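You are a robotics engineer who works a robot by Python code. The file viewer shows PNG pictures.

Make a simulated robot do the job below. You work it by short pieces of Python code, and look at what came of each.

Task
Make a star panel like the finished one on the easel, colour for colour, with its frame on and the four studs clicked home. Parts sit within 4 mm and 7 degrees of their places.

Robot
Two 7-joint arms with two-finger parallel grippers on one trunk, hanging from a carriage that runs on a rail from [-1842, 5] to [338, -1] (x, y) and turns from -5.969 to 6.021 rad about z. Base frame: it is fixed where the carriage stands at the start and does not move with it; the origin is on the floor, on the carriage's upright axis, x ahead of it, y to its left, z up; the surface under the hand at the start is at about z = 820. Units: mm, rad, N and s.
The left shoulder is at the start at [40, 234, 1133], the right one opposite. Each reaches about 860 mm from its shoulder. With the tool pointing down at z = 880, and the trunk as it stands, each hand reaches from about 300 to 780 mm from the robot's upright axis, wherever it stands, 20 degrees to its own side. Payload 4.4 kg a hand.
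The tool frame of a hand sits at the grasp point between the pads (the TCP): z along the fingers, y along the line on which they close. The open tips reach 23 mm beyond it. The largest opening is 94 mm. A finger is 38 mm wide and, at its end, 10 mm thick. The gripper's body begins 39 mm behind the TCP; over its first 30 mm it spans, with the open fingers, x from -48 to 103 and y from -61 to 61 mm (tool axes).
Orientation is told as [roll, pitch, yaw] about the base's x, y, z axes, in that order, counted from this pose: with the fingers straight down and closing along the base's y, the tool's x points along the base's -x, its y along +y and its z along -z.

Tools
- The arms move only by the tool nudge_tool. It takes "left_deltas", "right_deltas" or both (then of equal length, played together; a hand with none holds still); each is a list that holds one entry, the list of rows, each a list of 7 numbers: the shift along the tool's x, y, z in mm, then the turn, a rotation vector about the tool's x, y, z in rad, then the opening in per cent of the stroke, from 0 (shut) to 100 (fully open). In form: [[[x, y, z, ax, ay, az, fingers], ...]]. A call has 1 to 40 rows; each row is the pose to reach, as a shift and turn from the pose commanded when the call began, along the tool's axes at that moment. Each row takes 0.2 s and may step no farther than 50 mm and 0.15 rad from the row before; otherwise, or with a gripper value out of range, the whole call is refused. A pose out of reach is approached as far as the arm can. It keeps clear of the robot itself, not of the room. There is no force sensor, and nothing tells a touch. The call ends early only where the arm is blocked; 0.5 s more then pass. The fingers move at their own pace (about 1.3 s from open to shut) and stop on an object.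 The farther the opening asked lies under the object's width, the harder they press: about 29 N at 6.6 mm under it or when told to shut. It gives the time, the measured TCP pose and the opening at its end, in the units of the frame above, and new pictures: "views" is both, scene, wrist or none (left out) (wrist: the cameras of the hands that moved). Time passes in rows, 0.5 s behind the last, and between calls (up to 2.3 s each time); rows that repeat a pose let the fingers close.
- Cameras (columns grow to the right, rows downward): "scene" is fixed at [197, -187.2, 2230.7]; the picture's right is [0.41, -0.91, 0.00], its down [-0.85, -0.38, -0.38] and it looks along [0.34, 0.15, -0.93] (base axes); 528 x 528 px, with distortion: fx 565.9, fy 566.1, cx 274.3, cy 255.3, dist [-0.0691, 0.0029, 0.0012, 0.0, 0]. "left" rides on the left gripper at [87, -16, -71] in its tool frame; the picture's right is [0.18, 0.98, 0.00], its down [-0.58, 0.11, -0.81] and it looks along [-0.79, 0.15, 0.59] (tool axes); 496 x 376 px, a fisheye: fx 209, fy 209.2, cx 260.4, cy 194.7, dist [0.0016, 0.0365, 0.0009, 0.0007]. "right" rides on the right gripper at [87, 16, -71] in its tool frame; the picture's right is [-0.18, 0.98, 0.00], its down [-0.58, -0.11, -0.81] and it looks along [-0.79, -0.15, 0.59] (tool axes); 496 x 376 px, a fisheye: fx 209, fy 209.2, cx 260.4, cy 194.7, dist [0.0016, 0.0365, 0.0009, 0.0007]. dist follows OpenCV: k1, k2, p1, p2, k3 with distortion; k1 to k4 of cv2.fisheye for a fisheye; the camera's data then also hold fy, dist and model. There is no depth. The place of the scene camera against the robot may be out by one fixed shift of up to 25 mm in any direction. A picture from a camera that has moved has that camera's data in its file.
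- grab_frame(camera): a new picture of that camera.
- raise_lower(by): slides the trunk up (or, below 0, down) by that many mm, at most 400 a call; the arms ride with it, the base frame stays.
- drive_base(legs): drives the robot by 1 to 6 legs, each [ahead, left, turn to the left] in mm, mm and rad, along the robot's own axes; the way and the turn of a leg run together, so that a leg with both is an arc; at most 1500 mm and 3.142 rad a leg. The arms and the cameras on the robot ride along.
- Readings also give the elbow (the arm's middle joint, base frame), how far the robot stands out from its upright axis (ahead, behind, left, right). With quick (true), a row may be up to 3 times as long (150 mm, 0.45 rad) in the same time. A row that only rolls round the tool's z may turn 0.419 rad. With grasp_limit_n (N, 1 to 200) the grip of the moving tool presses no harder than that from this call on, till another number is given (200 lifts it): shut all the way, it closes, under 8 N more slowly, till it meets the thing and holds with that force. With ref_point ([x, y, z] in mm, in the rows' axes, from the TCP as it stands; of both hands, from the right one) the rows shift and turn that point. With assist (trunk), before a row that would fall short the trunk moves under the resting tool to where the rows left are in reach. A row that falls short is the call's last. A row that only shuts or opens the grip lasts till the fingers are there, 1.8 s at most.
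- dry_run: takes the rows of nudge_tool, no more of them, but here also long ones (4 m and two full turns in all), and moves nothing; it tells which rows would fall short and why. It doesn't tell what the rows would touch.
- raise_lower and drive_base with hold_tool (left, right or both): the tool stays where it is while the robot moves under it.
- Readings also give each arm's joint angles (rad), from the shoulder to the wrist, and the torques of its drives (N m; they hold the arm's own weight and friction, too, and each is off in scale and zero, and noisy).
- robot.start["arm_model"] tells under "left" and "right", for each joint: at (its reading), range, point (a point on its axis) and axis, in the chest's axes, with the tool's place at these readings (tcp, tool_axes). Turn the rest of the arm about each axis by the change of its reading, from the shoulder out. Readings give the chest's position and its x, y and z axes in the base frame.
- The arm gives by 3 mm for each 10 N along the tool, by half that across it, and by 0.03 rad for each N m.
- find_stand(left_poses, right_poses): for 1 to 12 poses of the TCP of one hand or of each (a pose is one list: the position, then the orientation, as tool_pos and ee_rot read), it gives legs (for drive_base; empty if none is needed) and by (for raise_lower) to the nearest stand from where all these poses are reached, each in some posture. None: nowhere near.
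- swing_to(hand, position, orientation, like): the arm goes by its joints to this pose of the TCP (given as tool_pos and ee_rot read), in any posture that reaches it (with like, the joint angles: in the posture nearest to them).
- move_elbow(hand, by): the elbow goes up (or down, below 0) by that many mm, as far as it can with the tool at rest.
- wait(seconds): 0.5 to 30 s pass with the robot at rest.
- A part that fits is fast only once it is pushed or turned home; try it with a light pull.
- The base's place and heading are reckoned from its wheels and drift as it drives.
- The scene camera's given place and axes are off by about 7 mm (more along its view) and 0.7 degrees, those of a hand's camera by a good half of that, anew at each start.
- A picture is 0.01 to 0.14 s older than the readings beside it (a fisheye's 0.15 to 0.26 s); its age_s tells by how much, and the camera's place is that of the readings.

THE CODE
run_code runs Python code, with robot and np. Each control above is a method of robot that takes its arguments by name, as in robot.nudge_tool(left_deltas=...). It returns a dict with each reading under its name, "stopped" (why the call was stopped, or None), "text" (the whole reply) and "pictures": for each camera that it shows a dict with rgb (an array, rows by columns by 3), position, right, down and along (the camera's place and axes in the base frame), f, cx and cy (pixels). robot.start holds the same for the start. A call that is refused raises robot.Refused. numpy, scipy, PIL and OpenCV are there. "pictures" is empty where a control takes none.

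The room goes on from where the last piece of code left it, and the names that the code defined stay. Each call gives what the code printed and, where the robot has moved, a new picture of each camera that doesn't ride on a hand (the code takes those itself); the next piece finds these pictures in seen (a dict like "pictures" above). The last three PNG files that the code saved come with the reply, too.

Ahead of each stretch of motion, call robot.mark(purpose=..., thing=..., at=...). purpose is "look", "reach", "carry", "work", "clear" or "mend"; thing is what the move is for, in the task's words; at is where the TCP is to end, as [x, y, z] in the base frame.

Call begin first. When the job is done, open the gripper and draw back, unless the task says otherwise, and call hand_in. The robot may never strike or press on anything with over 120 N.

Request:
begin()

```text
The code runs in /workdir/runs/start0.
clock: 0.0
left_tool_pos: [534.1, 316.9, 1153.7]
left_ee_rot: [-0.002, 0.001, -0.001]
left_gripper_width: 94.1
left_joint angles: [1.761, 0.88, -1.33, 1.602, 1.716, -1.951, 0.766]
left_joint torques: [20.42, -2.37, 7.53, -0.61, 0.07, 0.04, -0.01]
left_elbow: [296.5, 504.6, 1190.3]
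right_tool_pos: [551.3, -139.3, 1111.8]
right_ee_rot: [-0.001, 0.001, 0.001]
right_gripper_width: 94.0
right_joint angles: [1.6, 0.51, -1.215, 1.578, -1.539, 1.941, -2.063]
right_joint torques: [21.25, -2.68, 10.7, -2.02, 0.21, 0.46, -0.01]
right_elbow: [383.3, -390.7, 1157.9]
trunk travel left (down, up): [-350.0, 420.0]
robot x, y, heading: [-2.4, 0.9, 0.001]
stands out: [603.0, 94.0, 580.0, 471.0]
chest position: [0.1, 0.5, 1133.9]
chest axes: [[1.0, 0.0, 0.0], [0.0, 1.0, 0.0], [0.0, 0.0, 1.0]]
at 0 s; pictures: scene
```

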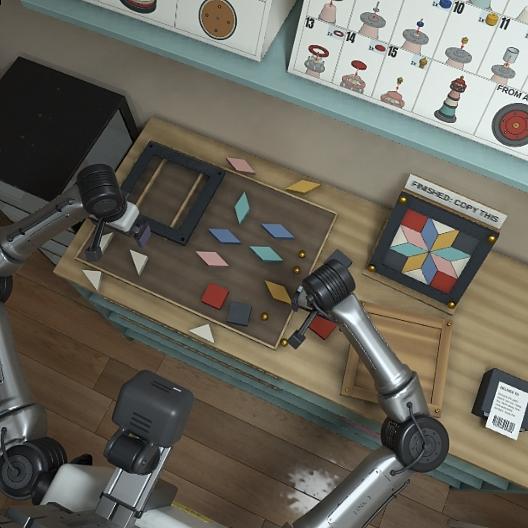

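```python
from PIL import Image
import cv2, json
print(robot.start.keys())
for k,v in robot.start.items():
    if k not in('pictures',): print(k, v)
P={}
for c in ['scene','left','right']:
    r=robot.grab_frame(camera=c)
    p=r['pictures'][c]; P[c]=p
    print(c,{k:v for k,v in p.items() if k!='rgb'})
    Image.fromarray(p['rgb']).resize((p['rgb'].shape[1]*2,p['rgb'].shape[0]*2),Image.LANCZOS).save(c+'.png')
```

```text
dict_keys(['stopped', 'text', 'clock', 'left_tool_pos', 'left_ee_rot', 'left_gripper_width', 'left_joint angles', 'left_joint torques', 'left_elbow', 'right_tool_pos', 'right_ee_rot', 'right_gripper_width', 'right_joint angles', 'right_joint torques', 'right_elbow', 'trunk travel left (down, up)', 'robot x, y, heading', 'stands out', 'chest position', 'chest axes', 'pictures', 'arm_model'])
stopped None
text clock: 0.0
left_tool_pos: [534.1, 316.9, 1153.7]
left_ee_rot: [-0.002, 0.001, -0.001]
left_gripper_width: 94.1
left_joint angles: [1.761, 0.88, -1.33, 1.602, 1.716, -1.951, 0.766]
left_joint torques: [20.42, -2.37, 7.53, -0.61, 0.07, 0.04, -0.01]
left_elbow: [296.5, 504.6, 1190.3]
right_tool_pos: [551.3, -139.3, 1111.8]
right_ee_rot: [-0.001, 0.001, 0.001]
right_gripper_width: 94.0
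right_joint angles: [1.6, 0.51, -1.215, 1.578, -1.539, 1.941, -2.063]
right_joint torques: [21.25, -2.68, 10.7, -2.02, 0.21, 0.46, -0.01]
right_elbow: [383.3, -390.7, 1157.9]
trunk travel left (down, up): [-350.0, 420.0]
robot x, y, heading: [-2.4, 0.9, 0.001]
stands out: [603.0, 94.0, 580.0, 471.0]
chest position: [0.1, 0.5, 1133.9]
chest axes: [[1.0, 0.0, 0.0], [0.0, 1.0, 0.0], [0.0, 0.0, 1.0]]
clock 0.0
left_tool_pos [534.1, 316.9, 1153.7]
left_ee_rot [-0.002, 0.001, -0.001]
left_gripper_width 94.1
left_joint angles [1.761, 0.88, -1.33, 1.602, 1.716, -1.951, 0.766]
left_joint torques [20.42, -2.37, 7.53, -0.61, 0.07, 0.04, -0.01]
left_elbow [296.5, 504.6, 1190.3]
right_tool_pos [551.3, -139.3, 1111.8]
right_ee_rot [-0.001, 0.001, 0.001]
right_gripper_width 94.0
right_joint angles [1.6, 0.51, -1.215, 1.578, -1.539, 1.941, -2.063]
right_joint torques [21.25, -2.68, 10.7, -2.02, 0.21, 0.46, -0.01]
right_elbow [383.3, -390.7, 1157.9]
trunk travel left (down, up) [-350.0, 420.0]
robot x, y, heading [-2.4, 0.9, 0.001]
stands out [603.0, 94.0, 580.0, 471.0]
chest position [0.1, 0.5, 1133.9]
chest axes [[1.0, 0.0, 0.0], [0.0, 1.0, 0.0], [0.0, 0.0, 1.0]]
arm_model {'left': {'at': [1.76051, 0.87895, -1.32924, 1.60186, 1.71566, -1.95215, 0.76672], 'range': [[-1.15192, 2.96706], [-0.40143, 2.56563], [-2.56563, 2.56563], [0.03491, 2.51327], [-2.86234, 2.86234], [-2.00713, 2.00713], [-3.00197, 3.00197]], 'point': [[40.0, 161.4, 0.0], [40.0, 234.3, 0.0], [110.4, 320.9, 13.5], [296.2, 503.4, 56.8], [386.2, 459.9, 99.7], [534.3, 317.5, 182.1], [534.2, 317.4, 127.1]], 'axis': [[0.0, -1.0, 0.0], [-0.1886, 0.0, 0.9821], [-0.6265, -0.7701, -0.1203], [0.3641, -0.1526, -0.9188], [-0.6694, 0.643, -0.3721], [-0.6934, -0.7206, 0.0021], [0.0016, 0.0015, 1.0]], 'slides': [False, False, False, False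, False, False, False], 'tcp': [534.1, 317.3, 20.1], 'tool_axes': [[-1.0, -0.0005, 0.0016], [-0.0005, 1.0, -0.0015], [-0.0016, -0.0015, -1.0]]}, 'right': {'at': [1.60099, 0.50999, -1.21423, 1.57848, -1.53938, 1.94168, -2.06246], 'range': [[-1.15192, 2.96706], [-0.40143, 2.56563], [-2.56563, 2.56563], [0.03491, 2.51327], [-2.86234, 2.86234], [-2.00713, 2.00713], [-3.00197, 3.00197]], 'point': [[40.0, -161.4, 0.0], [40.0, -234.4, 0.0], [138.0, -289.2, 3.0], [380.7, -391.6, 21.2], [453.9, -321.1, 59.9], [551.3, -139.3, 140.1], [551.3, -139.2, 85.1]], 'axis': [[0.0, -1.0, 0.0], [0.0302, 0.0, -0.9995], [0.8723, -0.4882, 0.0264], [-0.1986, -0.3046, 0.9315], [0.44, 0.8216, 0.3625], [-0.8815, 0.4721, 0.0], [0.0, 0.0001, -1.0]], 'slides': [False, False, False, False, False, False, False], 'tcp': [551.3, -139.2, -21.9], 'tool_axes': [[-1.0, 0.0, 0.0], [0.0, 1.0, 0.0001], [0.0, 0.0001, -1.0]]}}
scene {'position': array([ 197. , -187.2, 2230.7]), 'right': array([ 0.408, -0.913,  0.   ]), 'down': array([-0.8459, -0.3781, -0.3761]), 'along': array([ 0.3434,  0.1535, -0.9266]), 'f': 565.9, 'cx': 274.3, 'cy': 255.3, 'fy': 566.1, 'dist': array([-0.0691,  0.0029,  0.0012,  0.    ,  0.    ]), 'model': 'radial', 'age_s': 0.081}
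left {'position': array([ 446.8,  302.8, 1224. ]), 'right': array([-1.848e-01,  9.828e-01,  6.000e-04]), 'down': array([0.583 , 0.1091, 0.8051]), 'along': array([ 0.7912,  0.1492, -0.5932]), 'f': 209.0, 'cx': 260.4, 'cy': 194.7, 'fy': 209.2, 'dist': array([0.0016, 0.0365, 0.0009, 0.0007]), 'model': 'fisheye', 'age_s': 0.223}
right {'position': array([ 464.8, -121.8, 1182.1]), 'right': array([ 1.841e-01,  9.829e-01, -8.000e-04]), 'down': array([ 0.5814, -0.1083,  0.8064]), 'along': array([ 0.7925, -0.1489, -0.5914]), 'f': 209.0, 'cx': 260.4, 'cy': 194.7, 'fy': 209.2, 'dist': array([0.0016, 0.0365, 0.0009, 0.0007]), 'model': 'fisheye', 'age_s': 0.189}
at 0 s; pictures: scene.png, left.png, right.png
```

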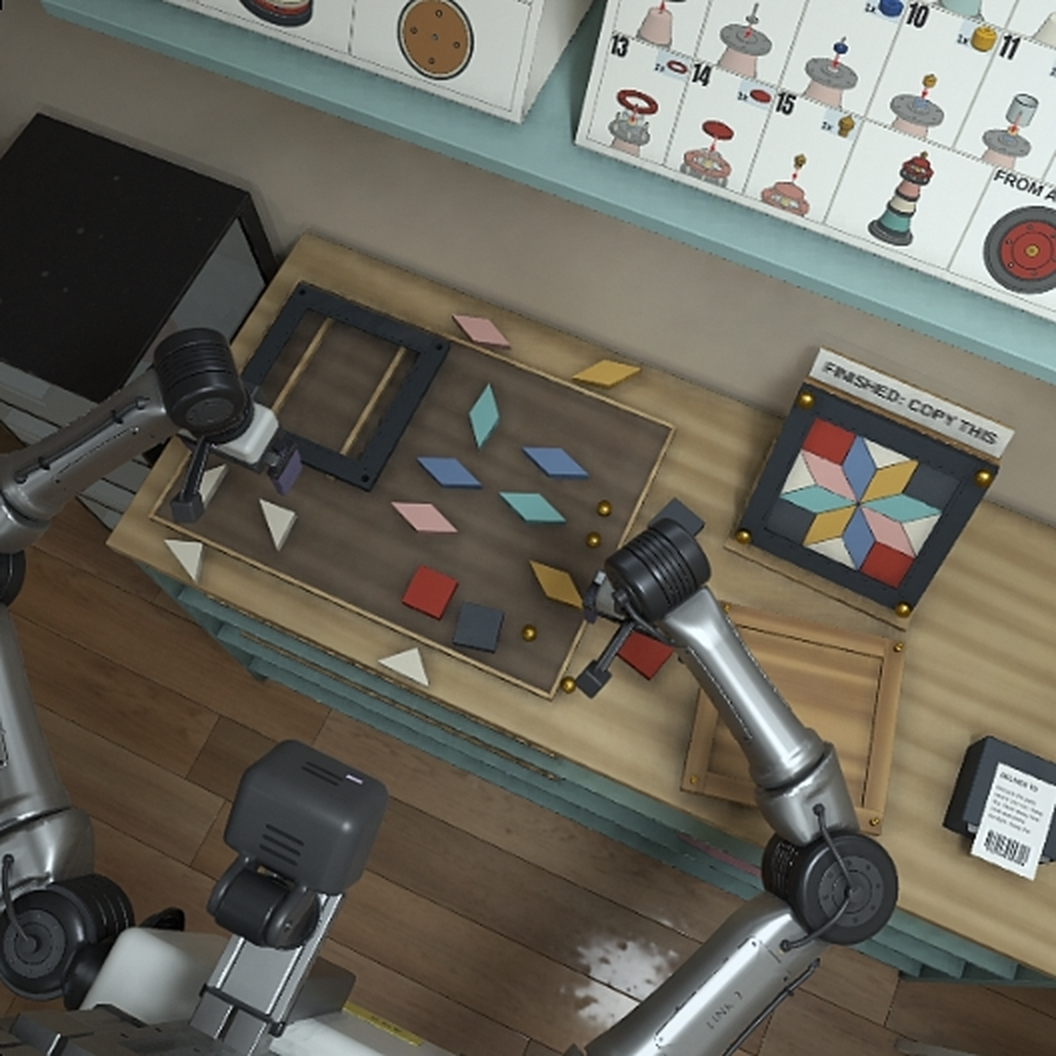

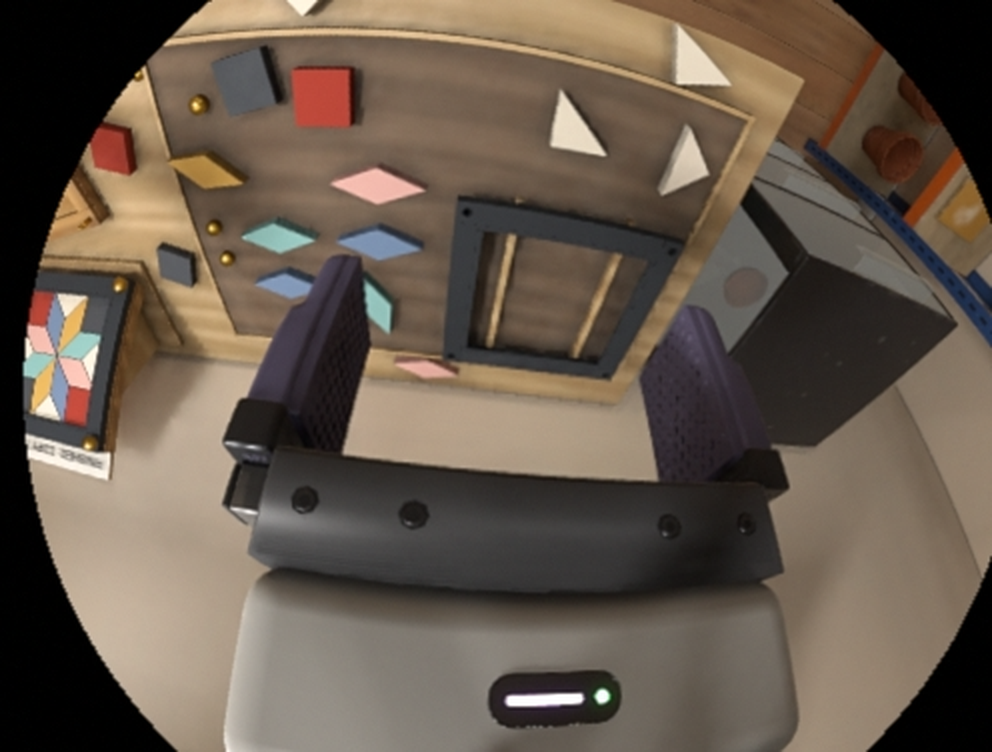

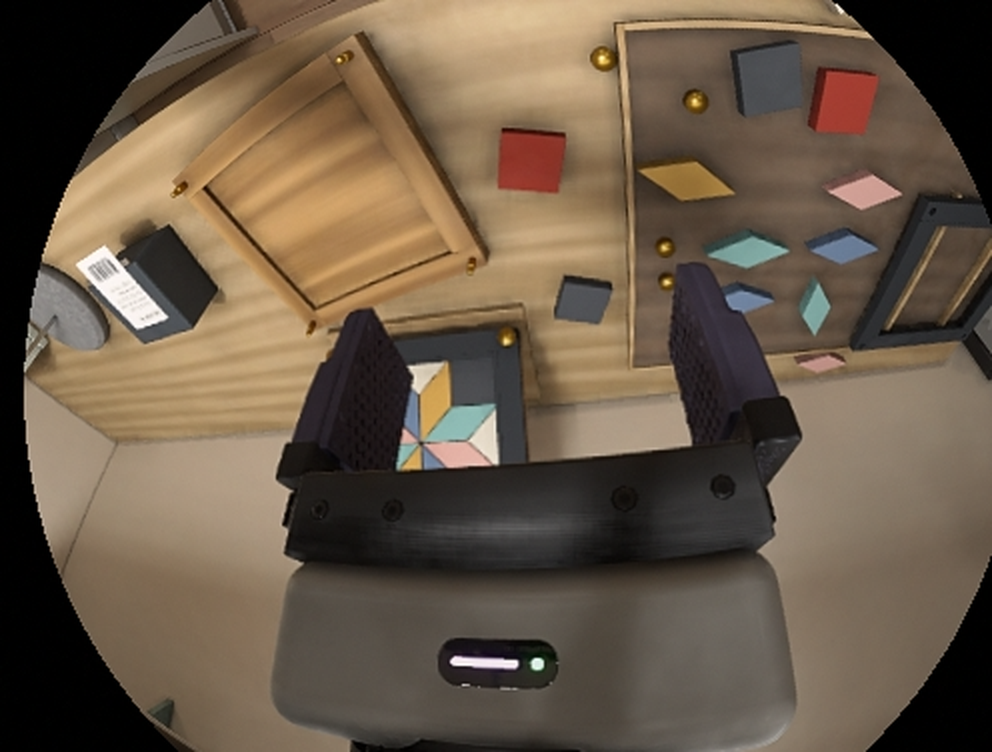

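```python
src = r'''
import numpy as np, cv2
from PIL import Image, ImageDraw
from scipy.spatial.transform import Rotation as Rot
def camR(p): return np.array([p['right'],p['down'],p['along']],float)
def proj(p,X):
    X=np.asarray(X,float); sh=X.shape[:-1]
    c=(X.reshape(-1,3)-p['position'])@camR(p).T
    d=p['dist']
    if p['model']=='fisheye':
        r=np.hypot(c[:,0],c[:,1]); th=np.arctan2(r,c[:,2])
        td=th*(1+d[0]*th**2+d[1]*th**4+d[2]*th**6+d[3]*th**8)
        s=td/np.maximum(r,1e-9); x=c[:,0]*s; y=c[:,1]*s
    else:
        a=c[:,0]/c[:,2]; b=c[:,1]/c[:,2]; r2=a*a+b*b
        k=1+d[0]*r2+d[1]*r2**2+d[4]*r2**3
        x=a*k+2*d[2]*a*b+d[3]*(r2+2*a*a); y=b*k+d[2]*(r2+2*b*b)+2*d[3]*a*b
    return np.stack([p['f']*x+p['cx'],p['fy']*y+p['cy']],-1).reshape(sh+(2,))
def ray(p,uv):
    uv=np.asarray(uv,float); sh=uv.shape[:-1]; uv=uv.reshape(-1,2)
    x=(uv[:,0]-p['cx'])/p['f']; y=(uv[:,1]-p['cy'])/p['fy']; d=p['dist']
    if p['model']=='fisheye':
        td=np.hypot(x,y); th=td.copy()
        for i in range(20):
            f=th*(1+d[0]*th**2+d[1]*th**4+d[2]*th**6+d[3]*th**8)-td
            th-=f/(1+3*d[0]*th**2+5*d[1]*th**4+7*d[2]*th**6+9*d[3]*th**8)
        s=np.sin(th)/np.maximum(td,1e-9); c=np.stack([x*s,y*s,np.cos(th)],-1)
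    else:
        a=x.copy(); b=y.copy()
        for i in range(20):
            r2=a*a+b*b; k=1+d[0]*r2+d[1]*r2**2+d[4]*r2**3
            a=(x-2*d[2]*a*b-d[3]*(r2+2*a*a))/k; b=(y-d[2]*(r2+2*b*b)-2*d[3]*a*b)/k
        c=np.stack([a,b,np.ones_like(a)],-1); c/=np.linalg.norm(c,axis=1)[:,None]
    w=c@np.linalg.inv(camR(p)).T
    return w.reshape(sh+(3,))
def onz(p,uv,z):
    r=ray(p,uv); t=(z-p['position'][2])/r[...,2]
    return p['position']+r*t[...,None]
def tri(ps,uvs):
    A=np.zeros((3,3)); b=np.zeros(3); L=[]
    for p,uv in zip(ps,uvs):
        r=ray(p,uv); r=r/np.linalg.norm(r); M=np.eye(3)-np.outer(r,r); A+=M; b+=M@p['position']; L.append((M,p['position']))
    X=np.linalg.solve(A,b)
    return X,[float(np.linalg.norm(M@(X-o))) for M,o in L]
def ortho(p,x0,x1,y0,y1,z,s=2.0,grid=50,name=None):
    # picture: up = +x, left = +y
    H=int((x1-x0)*s); W=int((y1-y0)*s)
    xs=x1-(np.arange(H)+.5)/s; ys=y1-(np.arange(W)+.5)/s
    G=np.stack(list(np.meshgrid(xs,ys,indexing='ij'))+[np.full((H,W),float(z))],-1)
    uv=proj(p,G).astype(np.float32)
    im=cv2.remap(p['rgb'],uv[...,0],uv[...,1],cv2.INTER_CUBIC)
    if grid:
        I=Image.fromarray(im); D=ImageDraw.Draw(I)
        for x in range(int(np.ceil(x0/grid))*grid,int(x1)+1,grid):
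            D.text((2,(x1-x)*s-5),str(x),fill=(255,255,0))
            for y in range(int(np.ceil(y0/grid))*grid,int(y1)+1,grid):
                u,v=(y1-y)*s,(x1-x)*s; D.line([u-3,v,u+3,v],fill=(0,255,0)); D.line([u,v-3,u,v+3],fill=(0,255,0))
        for y in range(int(np.ceil(y0/grid))*grid,int(y1)+1,grid): D.text(((y1-y)*s-10,2),str(y),fill=(255,255,0))
        im=np.array(I)
    if name: Image.fromarray(im).save(name)
    return im
def crop(p,u0,v0,u1,v1,s=5,name=None):
    im=cv2.resize(p['rgb'][v0:v1,u0:u1],None,fx=s,fy=s,interpolation=cv2.INTER_CUBIC)
    if name: Image.fromarray(im).save(name)
    return im
'''
open('lib.py','w').write(src); exec(src)
ortho(P['scene'],350,950,-650,550,820,s=1.2,name='a.png')
ortho(P['right'],350,950,-650,550,820,s=1.2,name='b.png')
ortho(P['left'],350,950,-650,550,820,s=1.2,name='c.png')
```

```text
at 0 s; pictures: a.png, b.png, c.png
```

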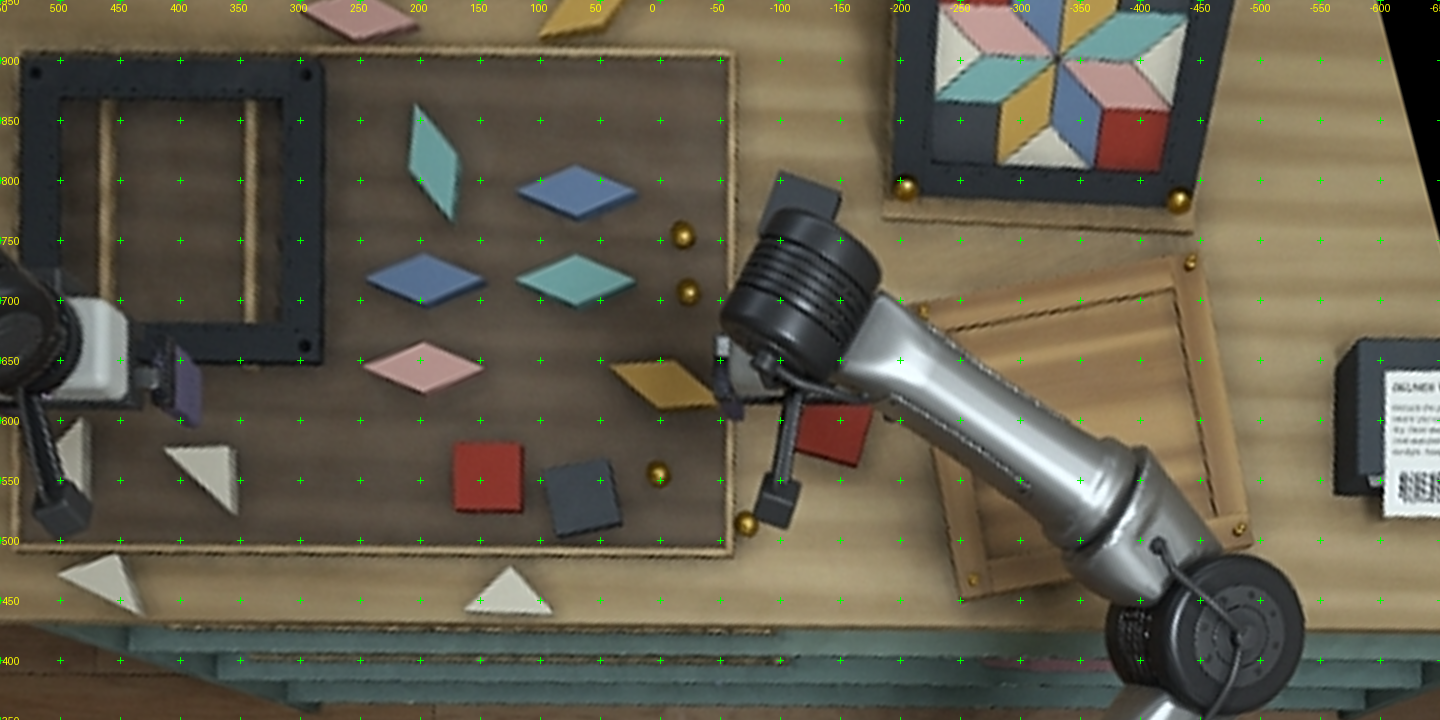

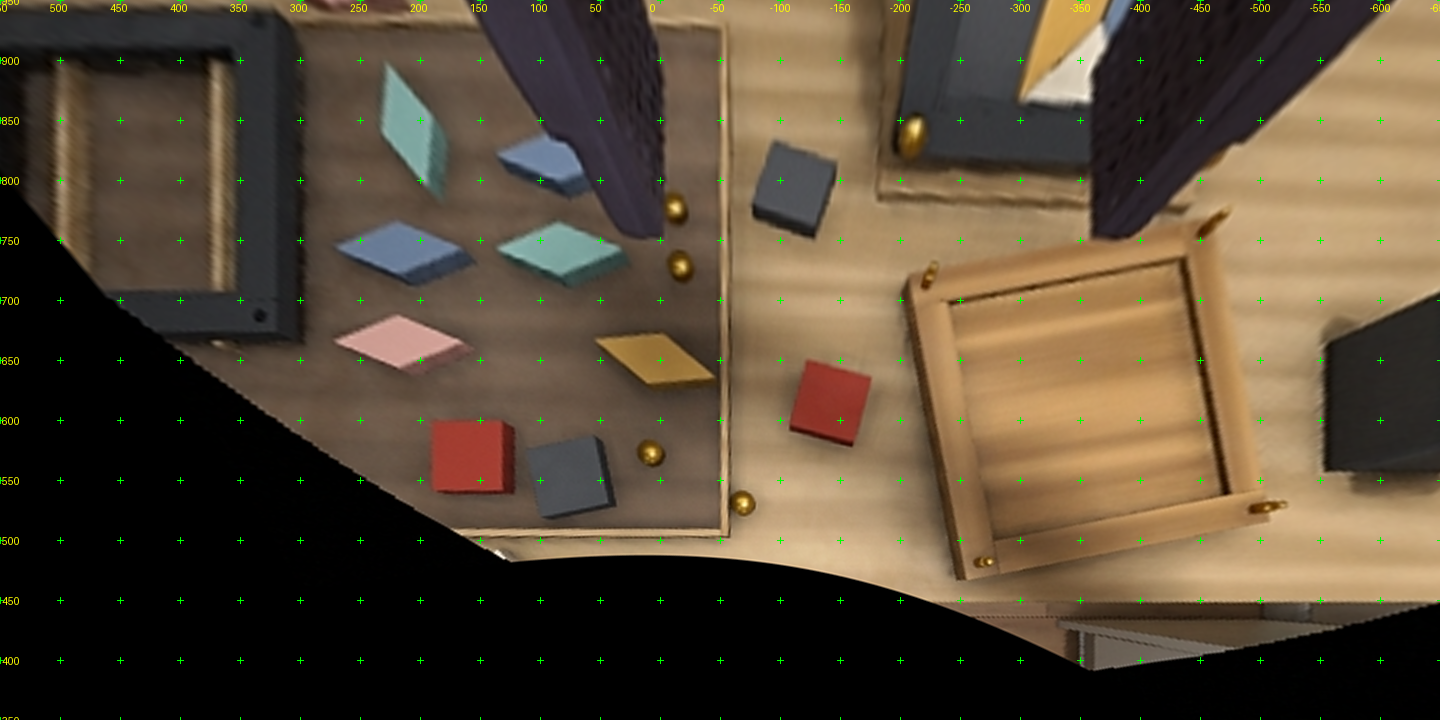

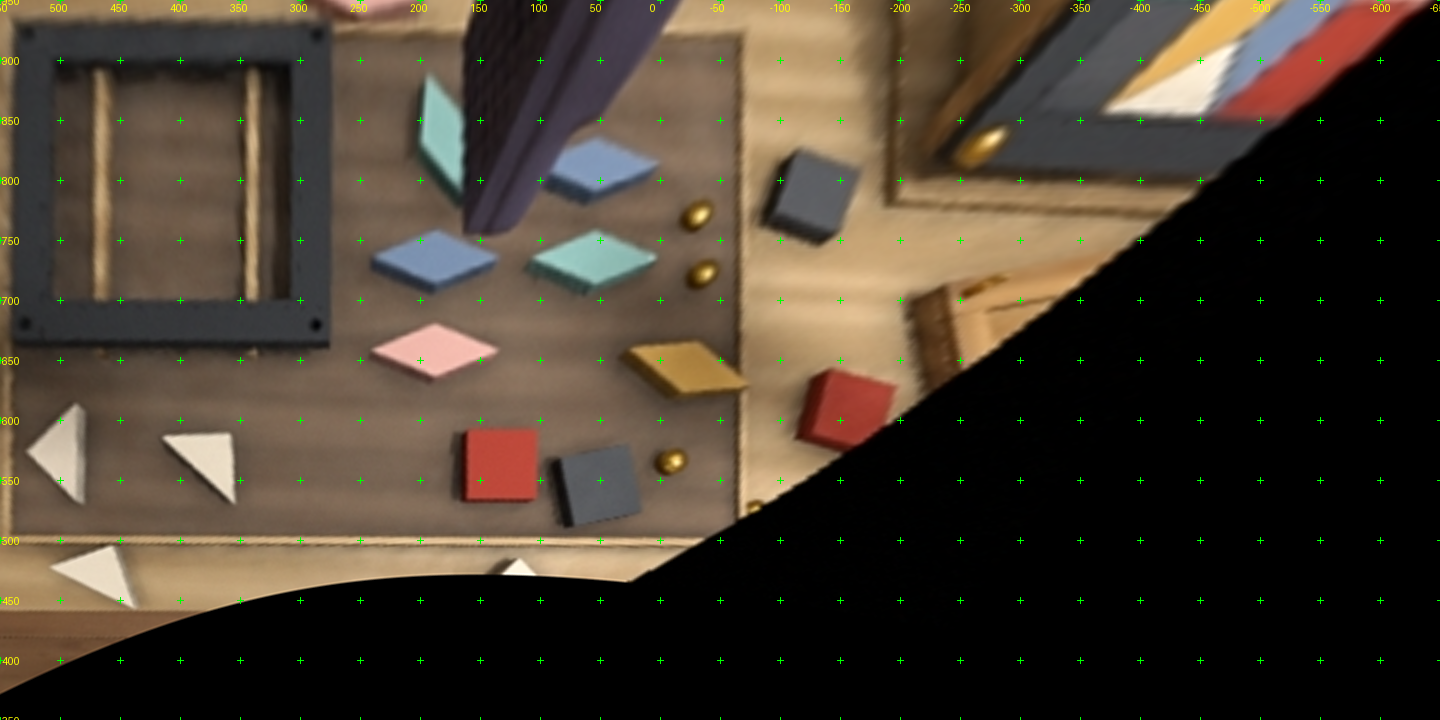

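```python
crop(P['scene'],350,165,520,320,s=6,name='a.png')
crop(P['right'],70,5,260,180,s=6,name='b.png')
crop(P['left'],130,5,380,200,s=5,name='c.png')
```

```text
at 0 s; pictures: a.png, b.png, c.png
```

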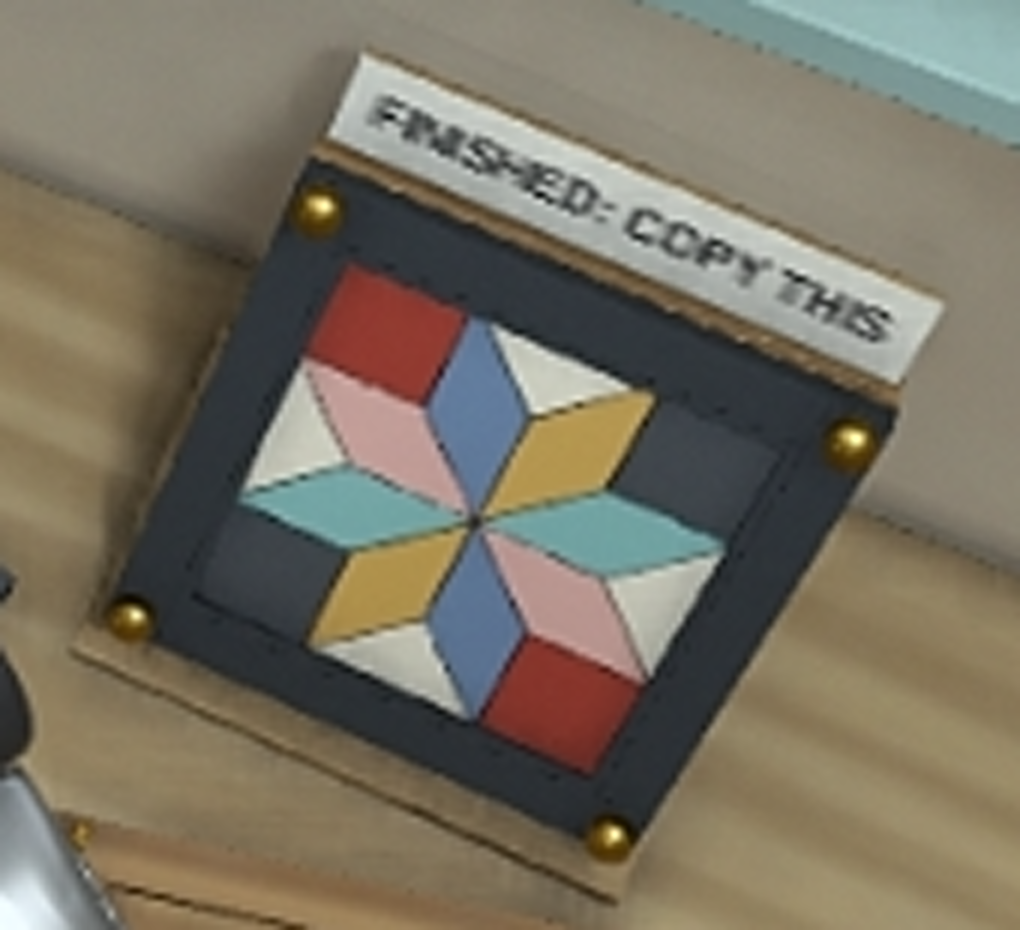

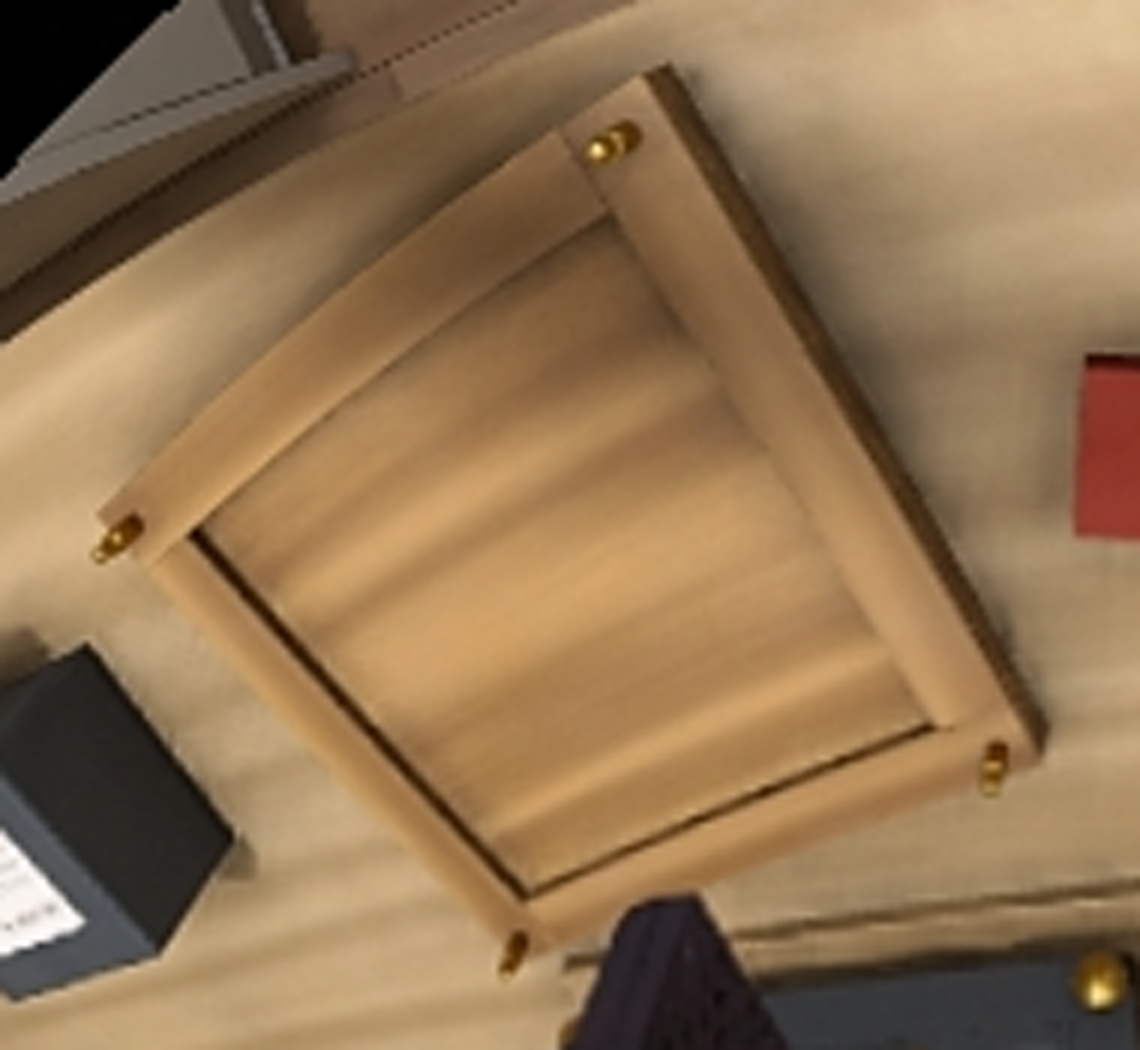

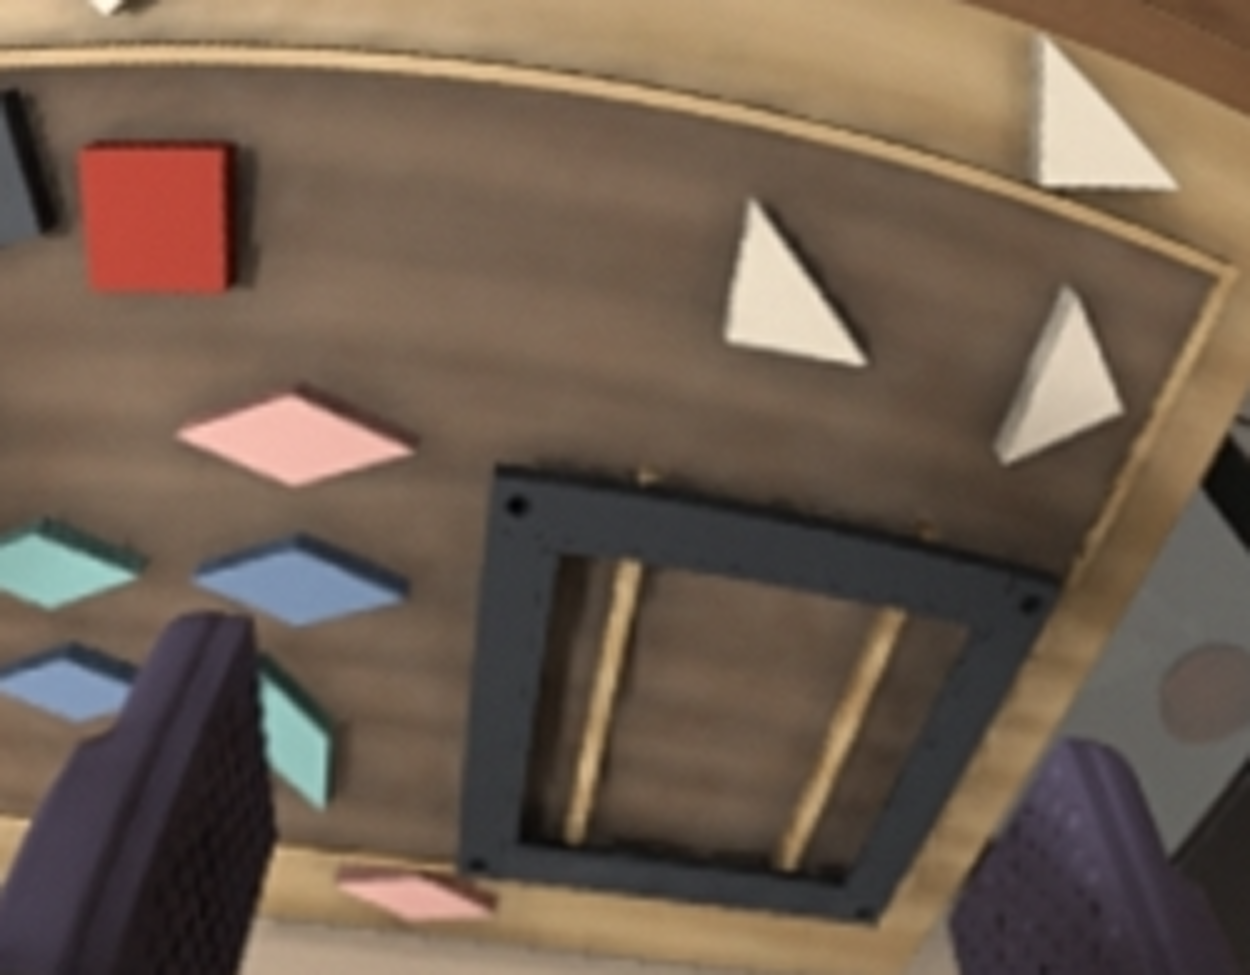

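```python
r2=robot.grab_frame(camera='right'); p2=r2['pictures']['right']
d=p2['rgb'].astype(float)-P['right']['rgb']
print(d.std(), p2['position'], P['right']['position'], r2.keys())
print(repr(p2['right']), repr(p2['along']))
crop(P['right'],130,110,410,270,s=5,name='a.png')
crop(P['left'],100,110,410,270,s=4,name='b.png')
crop(P['right'],230,10,450,170,s=6,name='c.png')
print(dir(robot))
```

```text
1.3146969052228097 [ 464.8 -121.8 1182.1] [ 464.8 -121.8 1182.1] dict_keys(['stopped', 'text', 'taken', 'pictures'])
array([ 1.841e-01,  9.829e-01, -8.000e-04]) array([ 0.7925, -0.1489, -0.5914])
['Refused', '__class__', '__delattr__', '__dict__', '__dir__', '__doc__', '__eq__', '__firstlineno__', '__format__', '__ge__', '__getattr__', '__getattribute__', '__getstate__', '__gt__', '__hash__', '__init__', '__init_subclass__', '__le__', '__lt__', '__module__', '__ne__', '__new__', '__reduce__', '__reduce_ex__', '__repr__', '__setattr__', '__sizeof__', '__static_attributes__', '__str__', '__subclasshook__', '__weakref__', '_answer', '_n', 'start']
at 0 s; pictures: a.png, b.png, c.png
```

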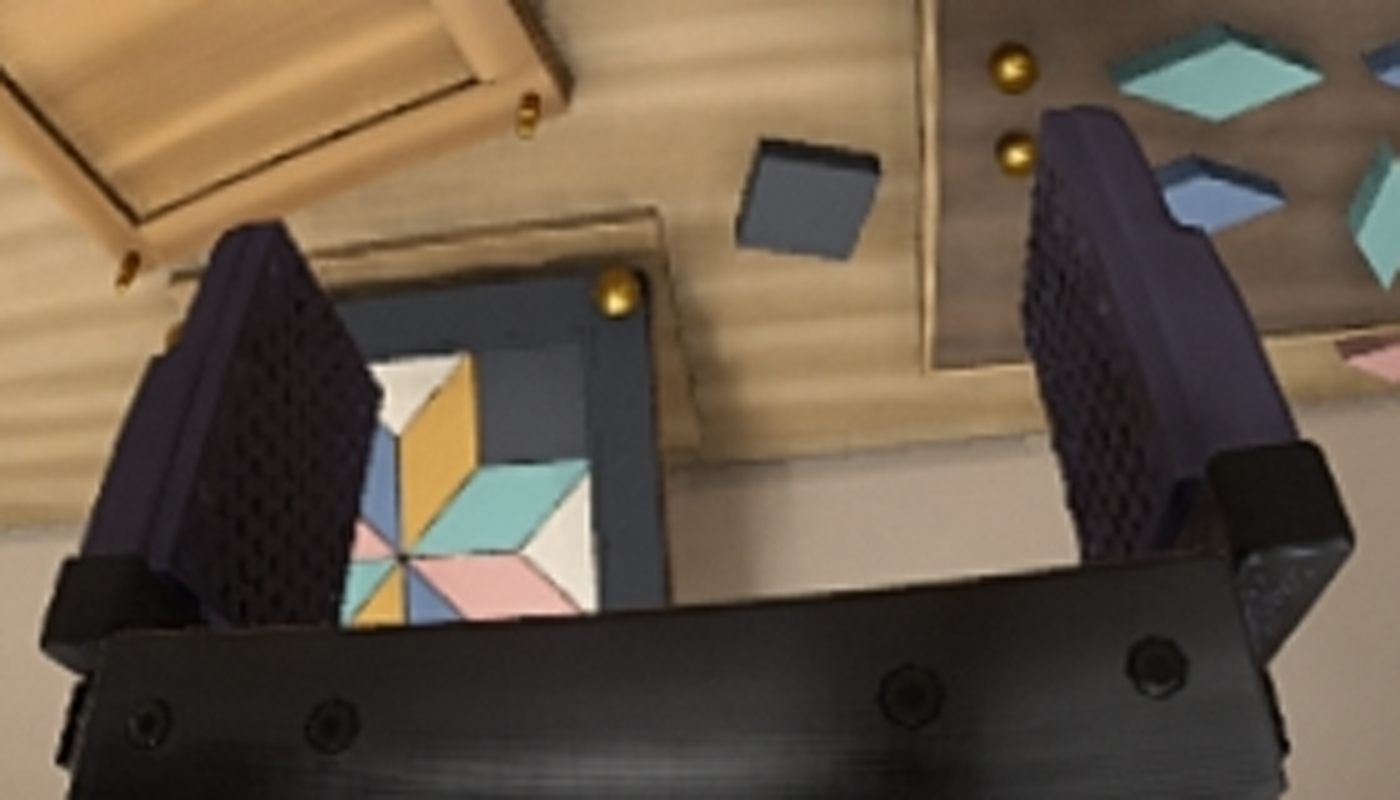

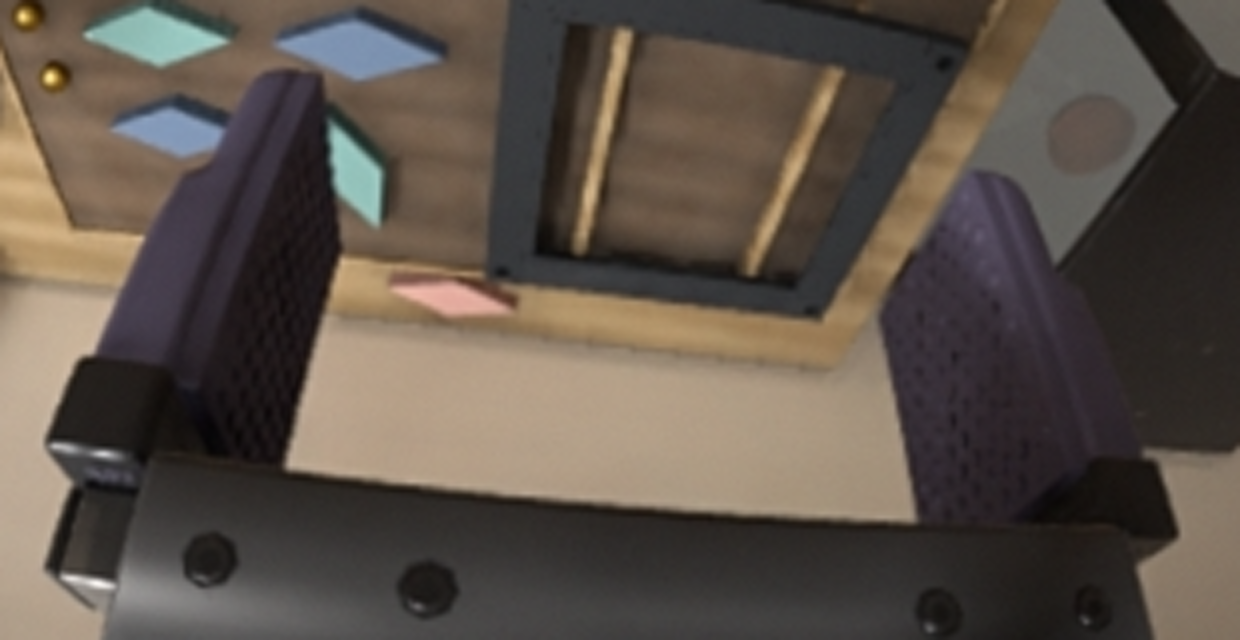

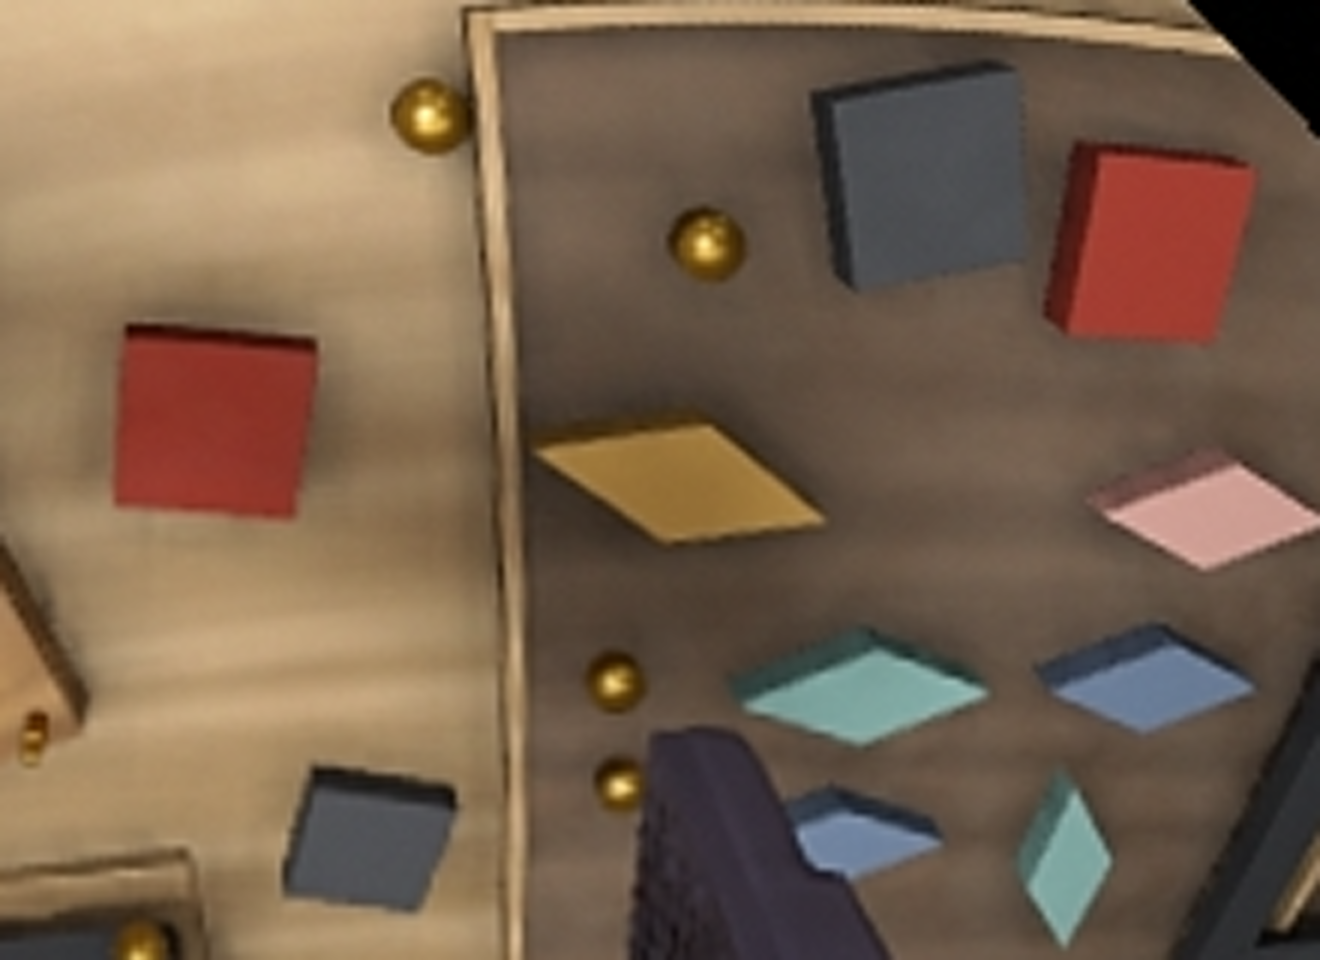

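```python
src2 = r'''
from scipy.optimize import least_squares
from scipy import ndimage as ndi
S2=np.sqrt(2)
def R2(t): return np.array([[np.cos(t),-np.sin(t)],[np.sin(t),np.cos(t)]])
def shape(kind,a,g=0.0):
    # nominal cell of side a, shrunk by g on every edge. CCW. origin: centre (triangle: middle of its height)
    if kind=='sq': V=np.array([[1,1],[-1,1],[-1,-1],[1,-1]])*a/2
    elif kind=='di':
        L=a*np.cos(np.pi/8); W=a*np.sin(np.pi/8); V=np.array([[L,0],[0,W],[-L,0],[0,-W]])
    elif kind=='tr':
        h=a/S2; V=np.array([[h/2,0],[-h/2,h],[-h/2,-h]])   # apex along +x
    if g:
        n=len(V); N=[];D=[]
        for i in range(n):
            e=V[(i+1)%n]-V[i]; nn=np.array([e[1],-e[0]])/np.linalg.norm(e); N.append(nn); D.append(nn@V[i]-g)
        V=np.array([np.linalg.solve([N[i-1],N[i]],[D[i-1],D[i]]) for i in range(n)])
    return V
def place(V,x,y,t,z): 
    W=V@R2(t).T+[x,y]; return np.c_[W,np.full(len(W),z)]
def adj(p,d):
    # camera moved by d[:3] (mm) and turned by d[3:] (rad), in its own axes
    R=Rot.from_matrix(camR(p).T).as_matrix(); q=dict(p)
    q['position']=p['position']+R@np.asarray(d[:3]); R=R@Rot.from_rotvec(d[3:6]).as_matrix()
    q['right'],q['down'],q['along']=R[:,0],R[:,1],R[:,2]; return q
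def samp(p,uv):
    if 'fl' not in p: p['fl']=p['rgb'].astype(np.float32)
    uv=uv.astype(np.float32)
    return np.stack([ndi.map_coordinates(p['fl'][...,c],[uv[...,1],uv[...,0]],order=1,mode='nearest') for c in range(3)],-1)
def edge_pts(p,A,B,rng=3.0,t0=.12,t1=.88,thr=8,step=1.5,mask=None,sig=None):
    ab=proj(p,np.array([A,B])); L=np.linalg.norm(ab[1]-ab[0])
    if L<5: return np.zeros((0,2))
    n=int(np.clip(L*(t1-t0)/step,3,60)); t=np.linspace(t0,t1,n)[:,None]
    X=A+(B-A)*t; u=proj(p,X); T=proj(p,X+(B-A)*1e-3)-u; T/=np.linalg.norm(T,axis=1)[:,None]; N=np.c_[-T[:,1],T[:,0]]
    s=np.arange(-rng-2,rng+2.01,.25)
    pr=sum(samp(p,u[:,None]+N[:,None]*s[None,:,None]+T[:,None]*k) for k in(-1,-.5,0,.5,1))/5
    g=np.linalg.norm(ndi.gaussian_filter1d(pr,2.0,axis=1,order=1),axis=2)*4
    w=np.exp(-.5*(s/(sig or rng))**2)*(abs(s)<=rng)
    out=[]
    H,W=p['rgb'].shape[:2]
    for i in range(n):
        gi=g[i]; pk=np.where((gi[1:-1]>gi[:-2])&(gi[1:-1]>=gi[2:]))[0]+1
        if not len(pk): continue
        j=pk[np.argmax(gi[pk]*w[pk])]
        if gi[j]*w[j]<=0 or gi[j]<thr: continue
        o=.5*(gi[j-1]-gi[j+1])/(gi[j-1]-2*gi[j]+gi[j+1]); q=u[i]+N[i]*(s[j]+o*.25)
        if not(3<q[0]<W-4 and 3<q[1]<H-4): continue
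        if p['model']=='fisheye' and np.hypot(q[0]-p['cx'],q[1]-p['cy'])>243: continue
        if mask is not None and mask[int(round(q[1])),int(round(q[0]))]: continue
        out.append(q)
    return np.array(out).reshape(-1,2)
def camrays(p,uv):
    q=dict(p); q['right'],q['down'],q['along']=np.eye(3); return ray(q,uv)
def eres(p,A,B,cr):
    n=np.cross(A-p['position'],B-p['position']); n/=np.linalg.norm(n)
    return cr@(camR(p)@n)*p['f']
def overlay(p,segs,box=None,s=4,name=None,pts=None,col=(0,255,0)):
    H,W=p['rgb'].shape[:2]; u0,v0,u1,v1=box or (0,0,W,H); u0=max(u0,0);v0=max(v0,0)
    im=crop(p,u0,v0,u1,v1,s).copy()
    f=lambda uv:(uv-[u0,v0]+.5)*s-.5
    for A,B in segs:
        q=f(proj(p,np.linspace(A,B,12)))
        cv2.polylines(im,[np.clip(q*16,-1e6,1e6).astype(np.int32)],False,col,1,cv2.LINE_AA,4)
    if pts is not None:
        for q in f(np.asarray(pts).reshape(-1,2)): cv2.circle(im,(int(q[0]*16),int(q[1]*16)),20,(255,0,255),-1,cv2.LINE_AA,4)
    if name: Image.fromarray(im).save(name)
    return im
def loop(W): return [(W[i],W[(i+1)%len(W)]) for i in range(len(W))]
def C2(U,u0,v0,s): return (np.asarray(U,float)+.5)/s-.5+[u0,v0]
'''
open('lib2.py','w').write(src2); exec(src2)
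Rr=C2([(1100,152),(1254,168),(1215,343),(1066,334)],230,10,6)
Ll=C2([(80,153),(222,152),(226,294),(90,290)],130,5,5)
X=np.array([tri([P['right'],P['left']],[a,b])[0] for a,b in zip(Rr,Ll)]); print(X, [tri([P['right'],P['left']],[a,b])[1] for a,b in zip(Rr,Ll)])
print(np.linalg.norm(X-np.roll(X,1,0),axis=1))
Rr=C2([(742,706),(872,657),(990,692),(860,747)],230,10,6)
Ll=C2([(-35,572),(45,535),(137,577),(50,610)],130,5,5)
X=np.array([tri([P['right'],P['left']],[a,b])[0] for a,b in zip(Rr,Ll)]); print(X)
print(np.linalg.norm(X-np.roll(X,1,0),axis=1))
ortho(P['scene'],400,1050,-250,580,835,s=1.6,name='a.png')
ortho(P['right'],400,900,-550,300,835,s=1.6,name='b.png')
ortho(P['left'],400,1050,-250,580,835,s=1.6,name='c.png')
```

```text
[[533.42649786 114.50876886 843.02619882]
 [533.35478436 168.28833978 842.87976172]
 [586.96006462 169.06791287 844.69758458]
 [586.72288226 113.6216529  844.39900666]] [[2.6902660182106928, 2.6902660182107514], [2.8489948107982315, 2.8489948107984584], [2.9054931280699, 2.905493128069735], [3.2495904671288507, 3.2495904671288702]]
[53.3214419  53.7798181  53.64175879 55.44757118]
[[724.64460042  23.00012795 840.4745725 ]
 [705.99276317  70.07586948 838.41427697]
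 [720.20478763 117.69780659 845.33995095]
 [741.24749992  68.92676052 846.35021756]]
[49.18775312 50.67801586 50.17763938 53.1265594 ]
at 0 s; pictures: a.png, b.png, c.png
```

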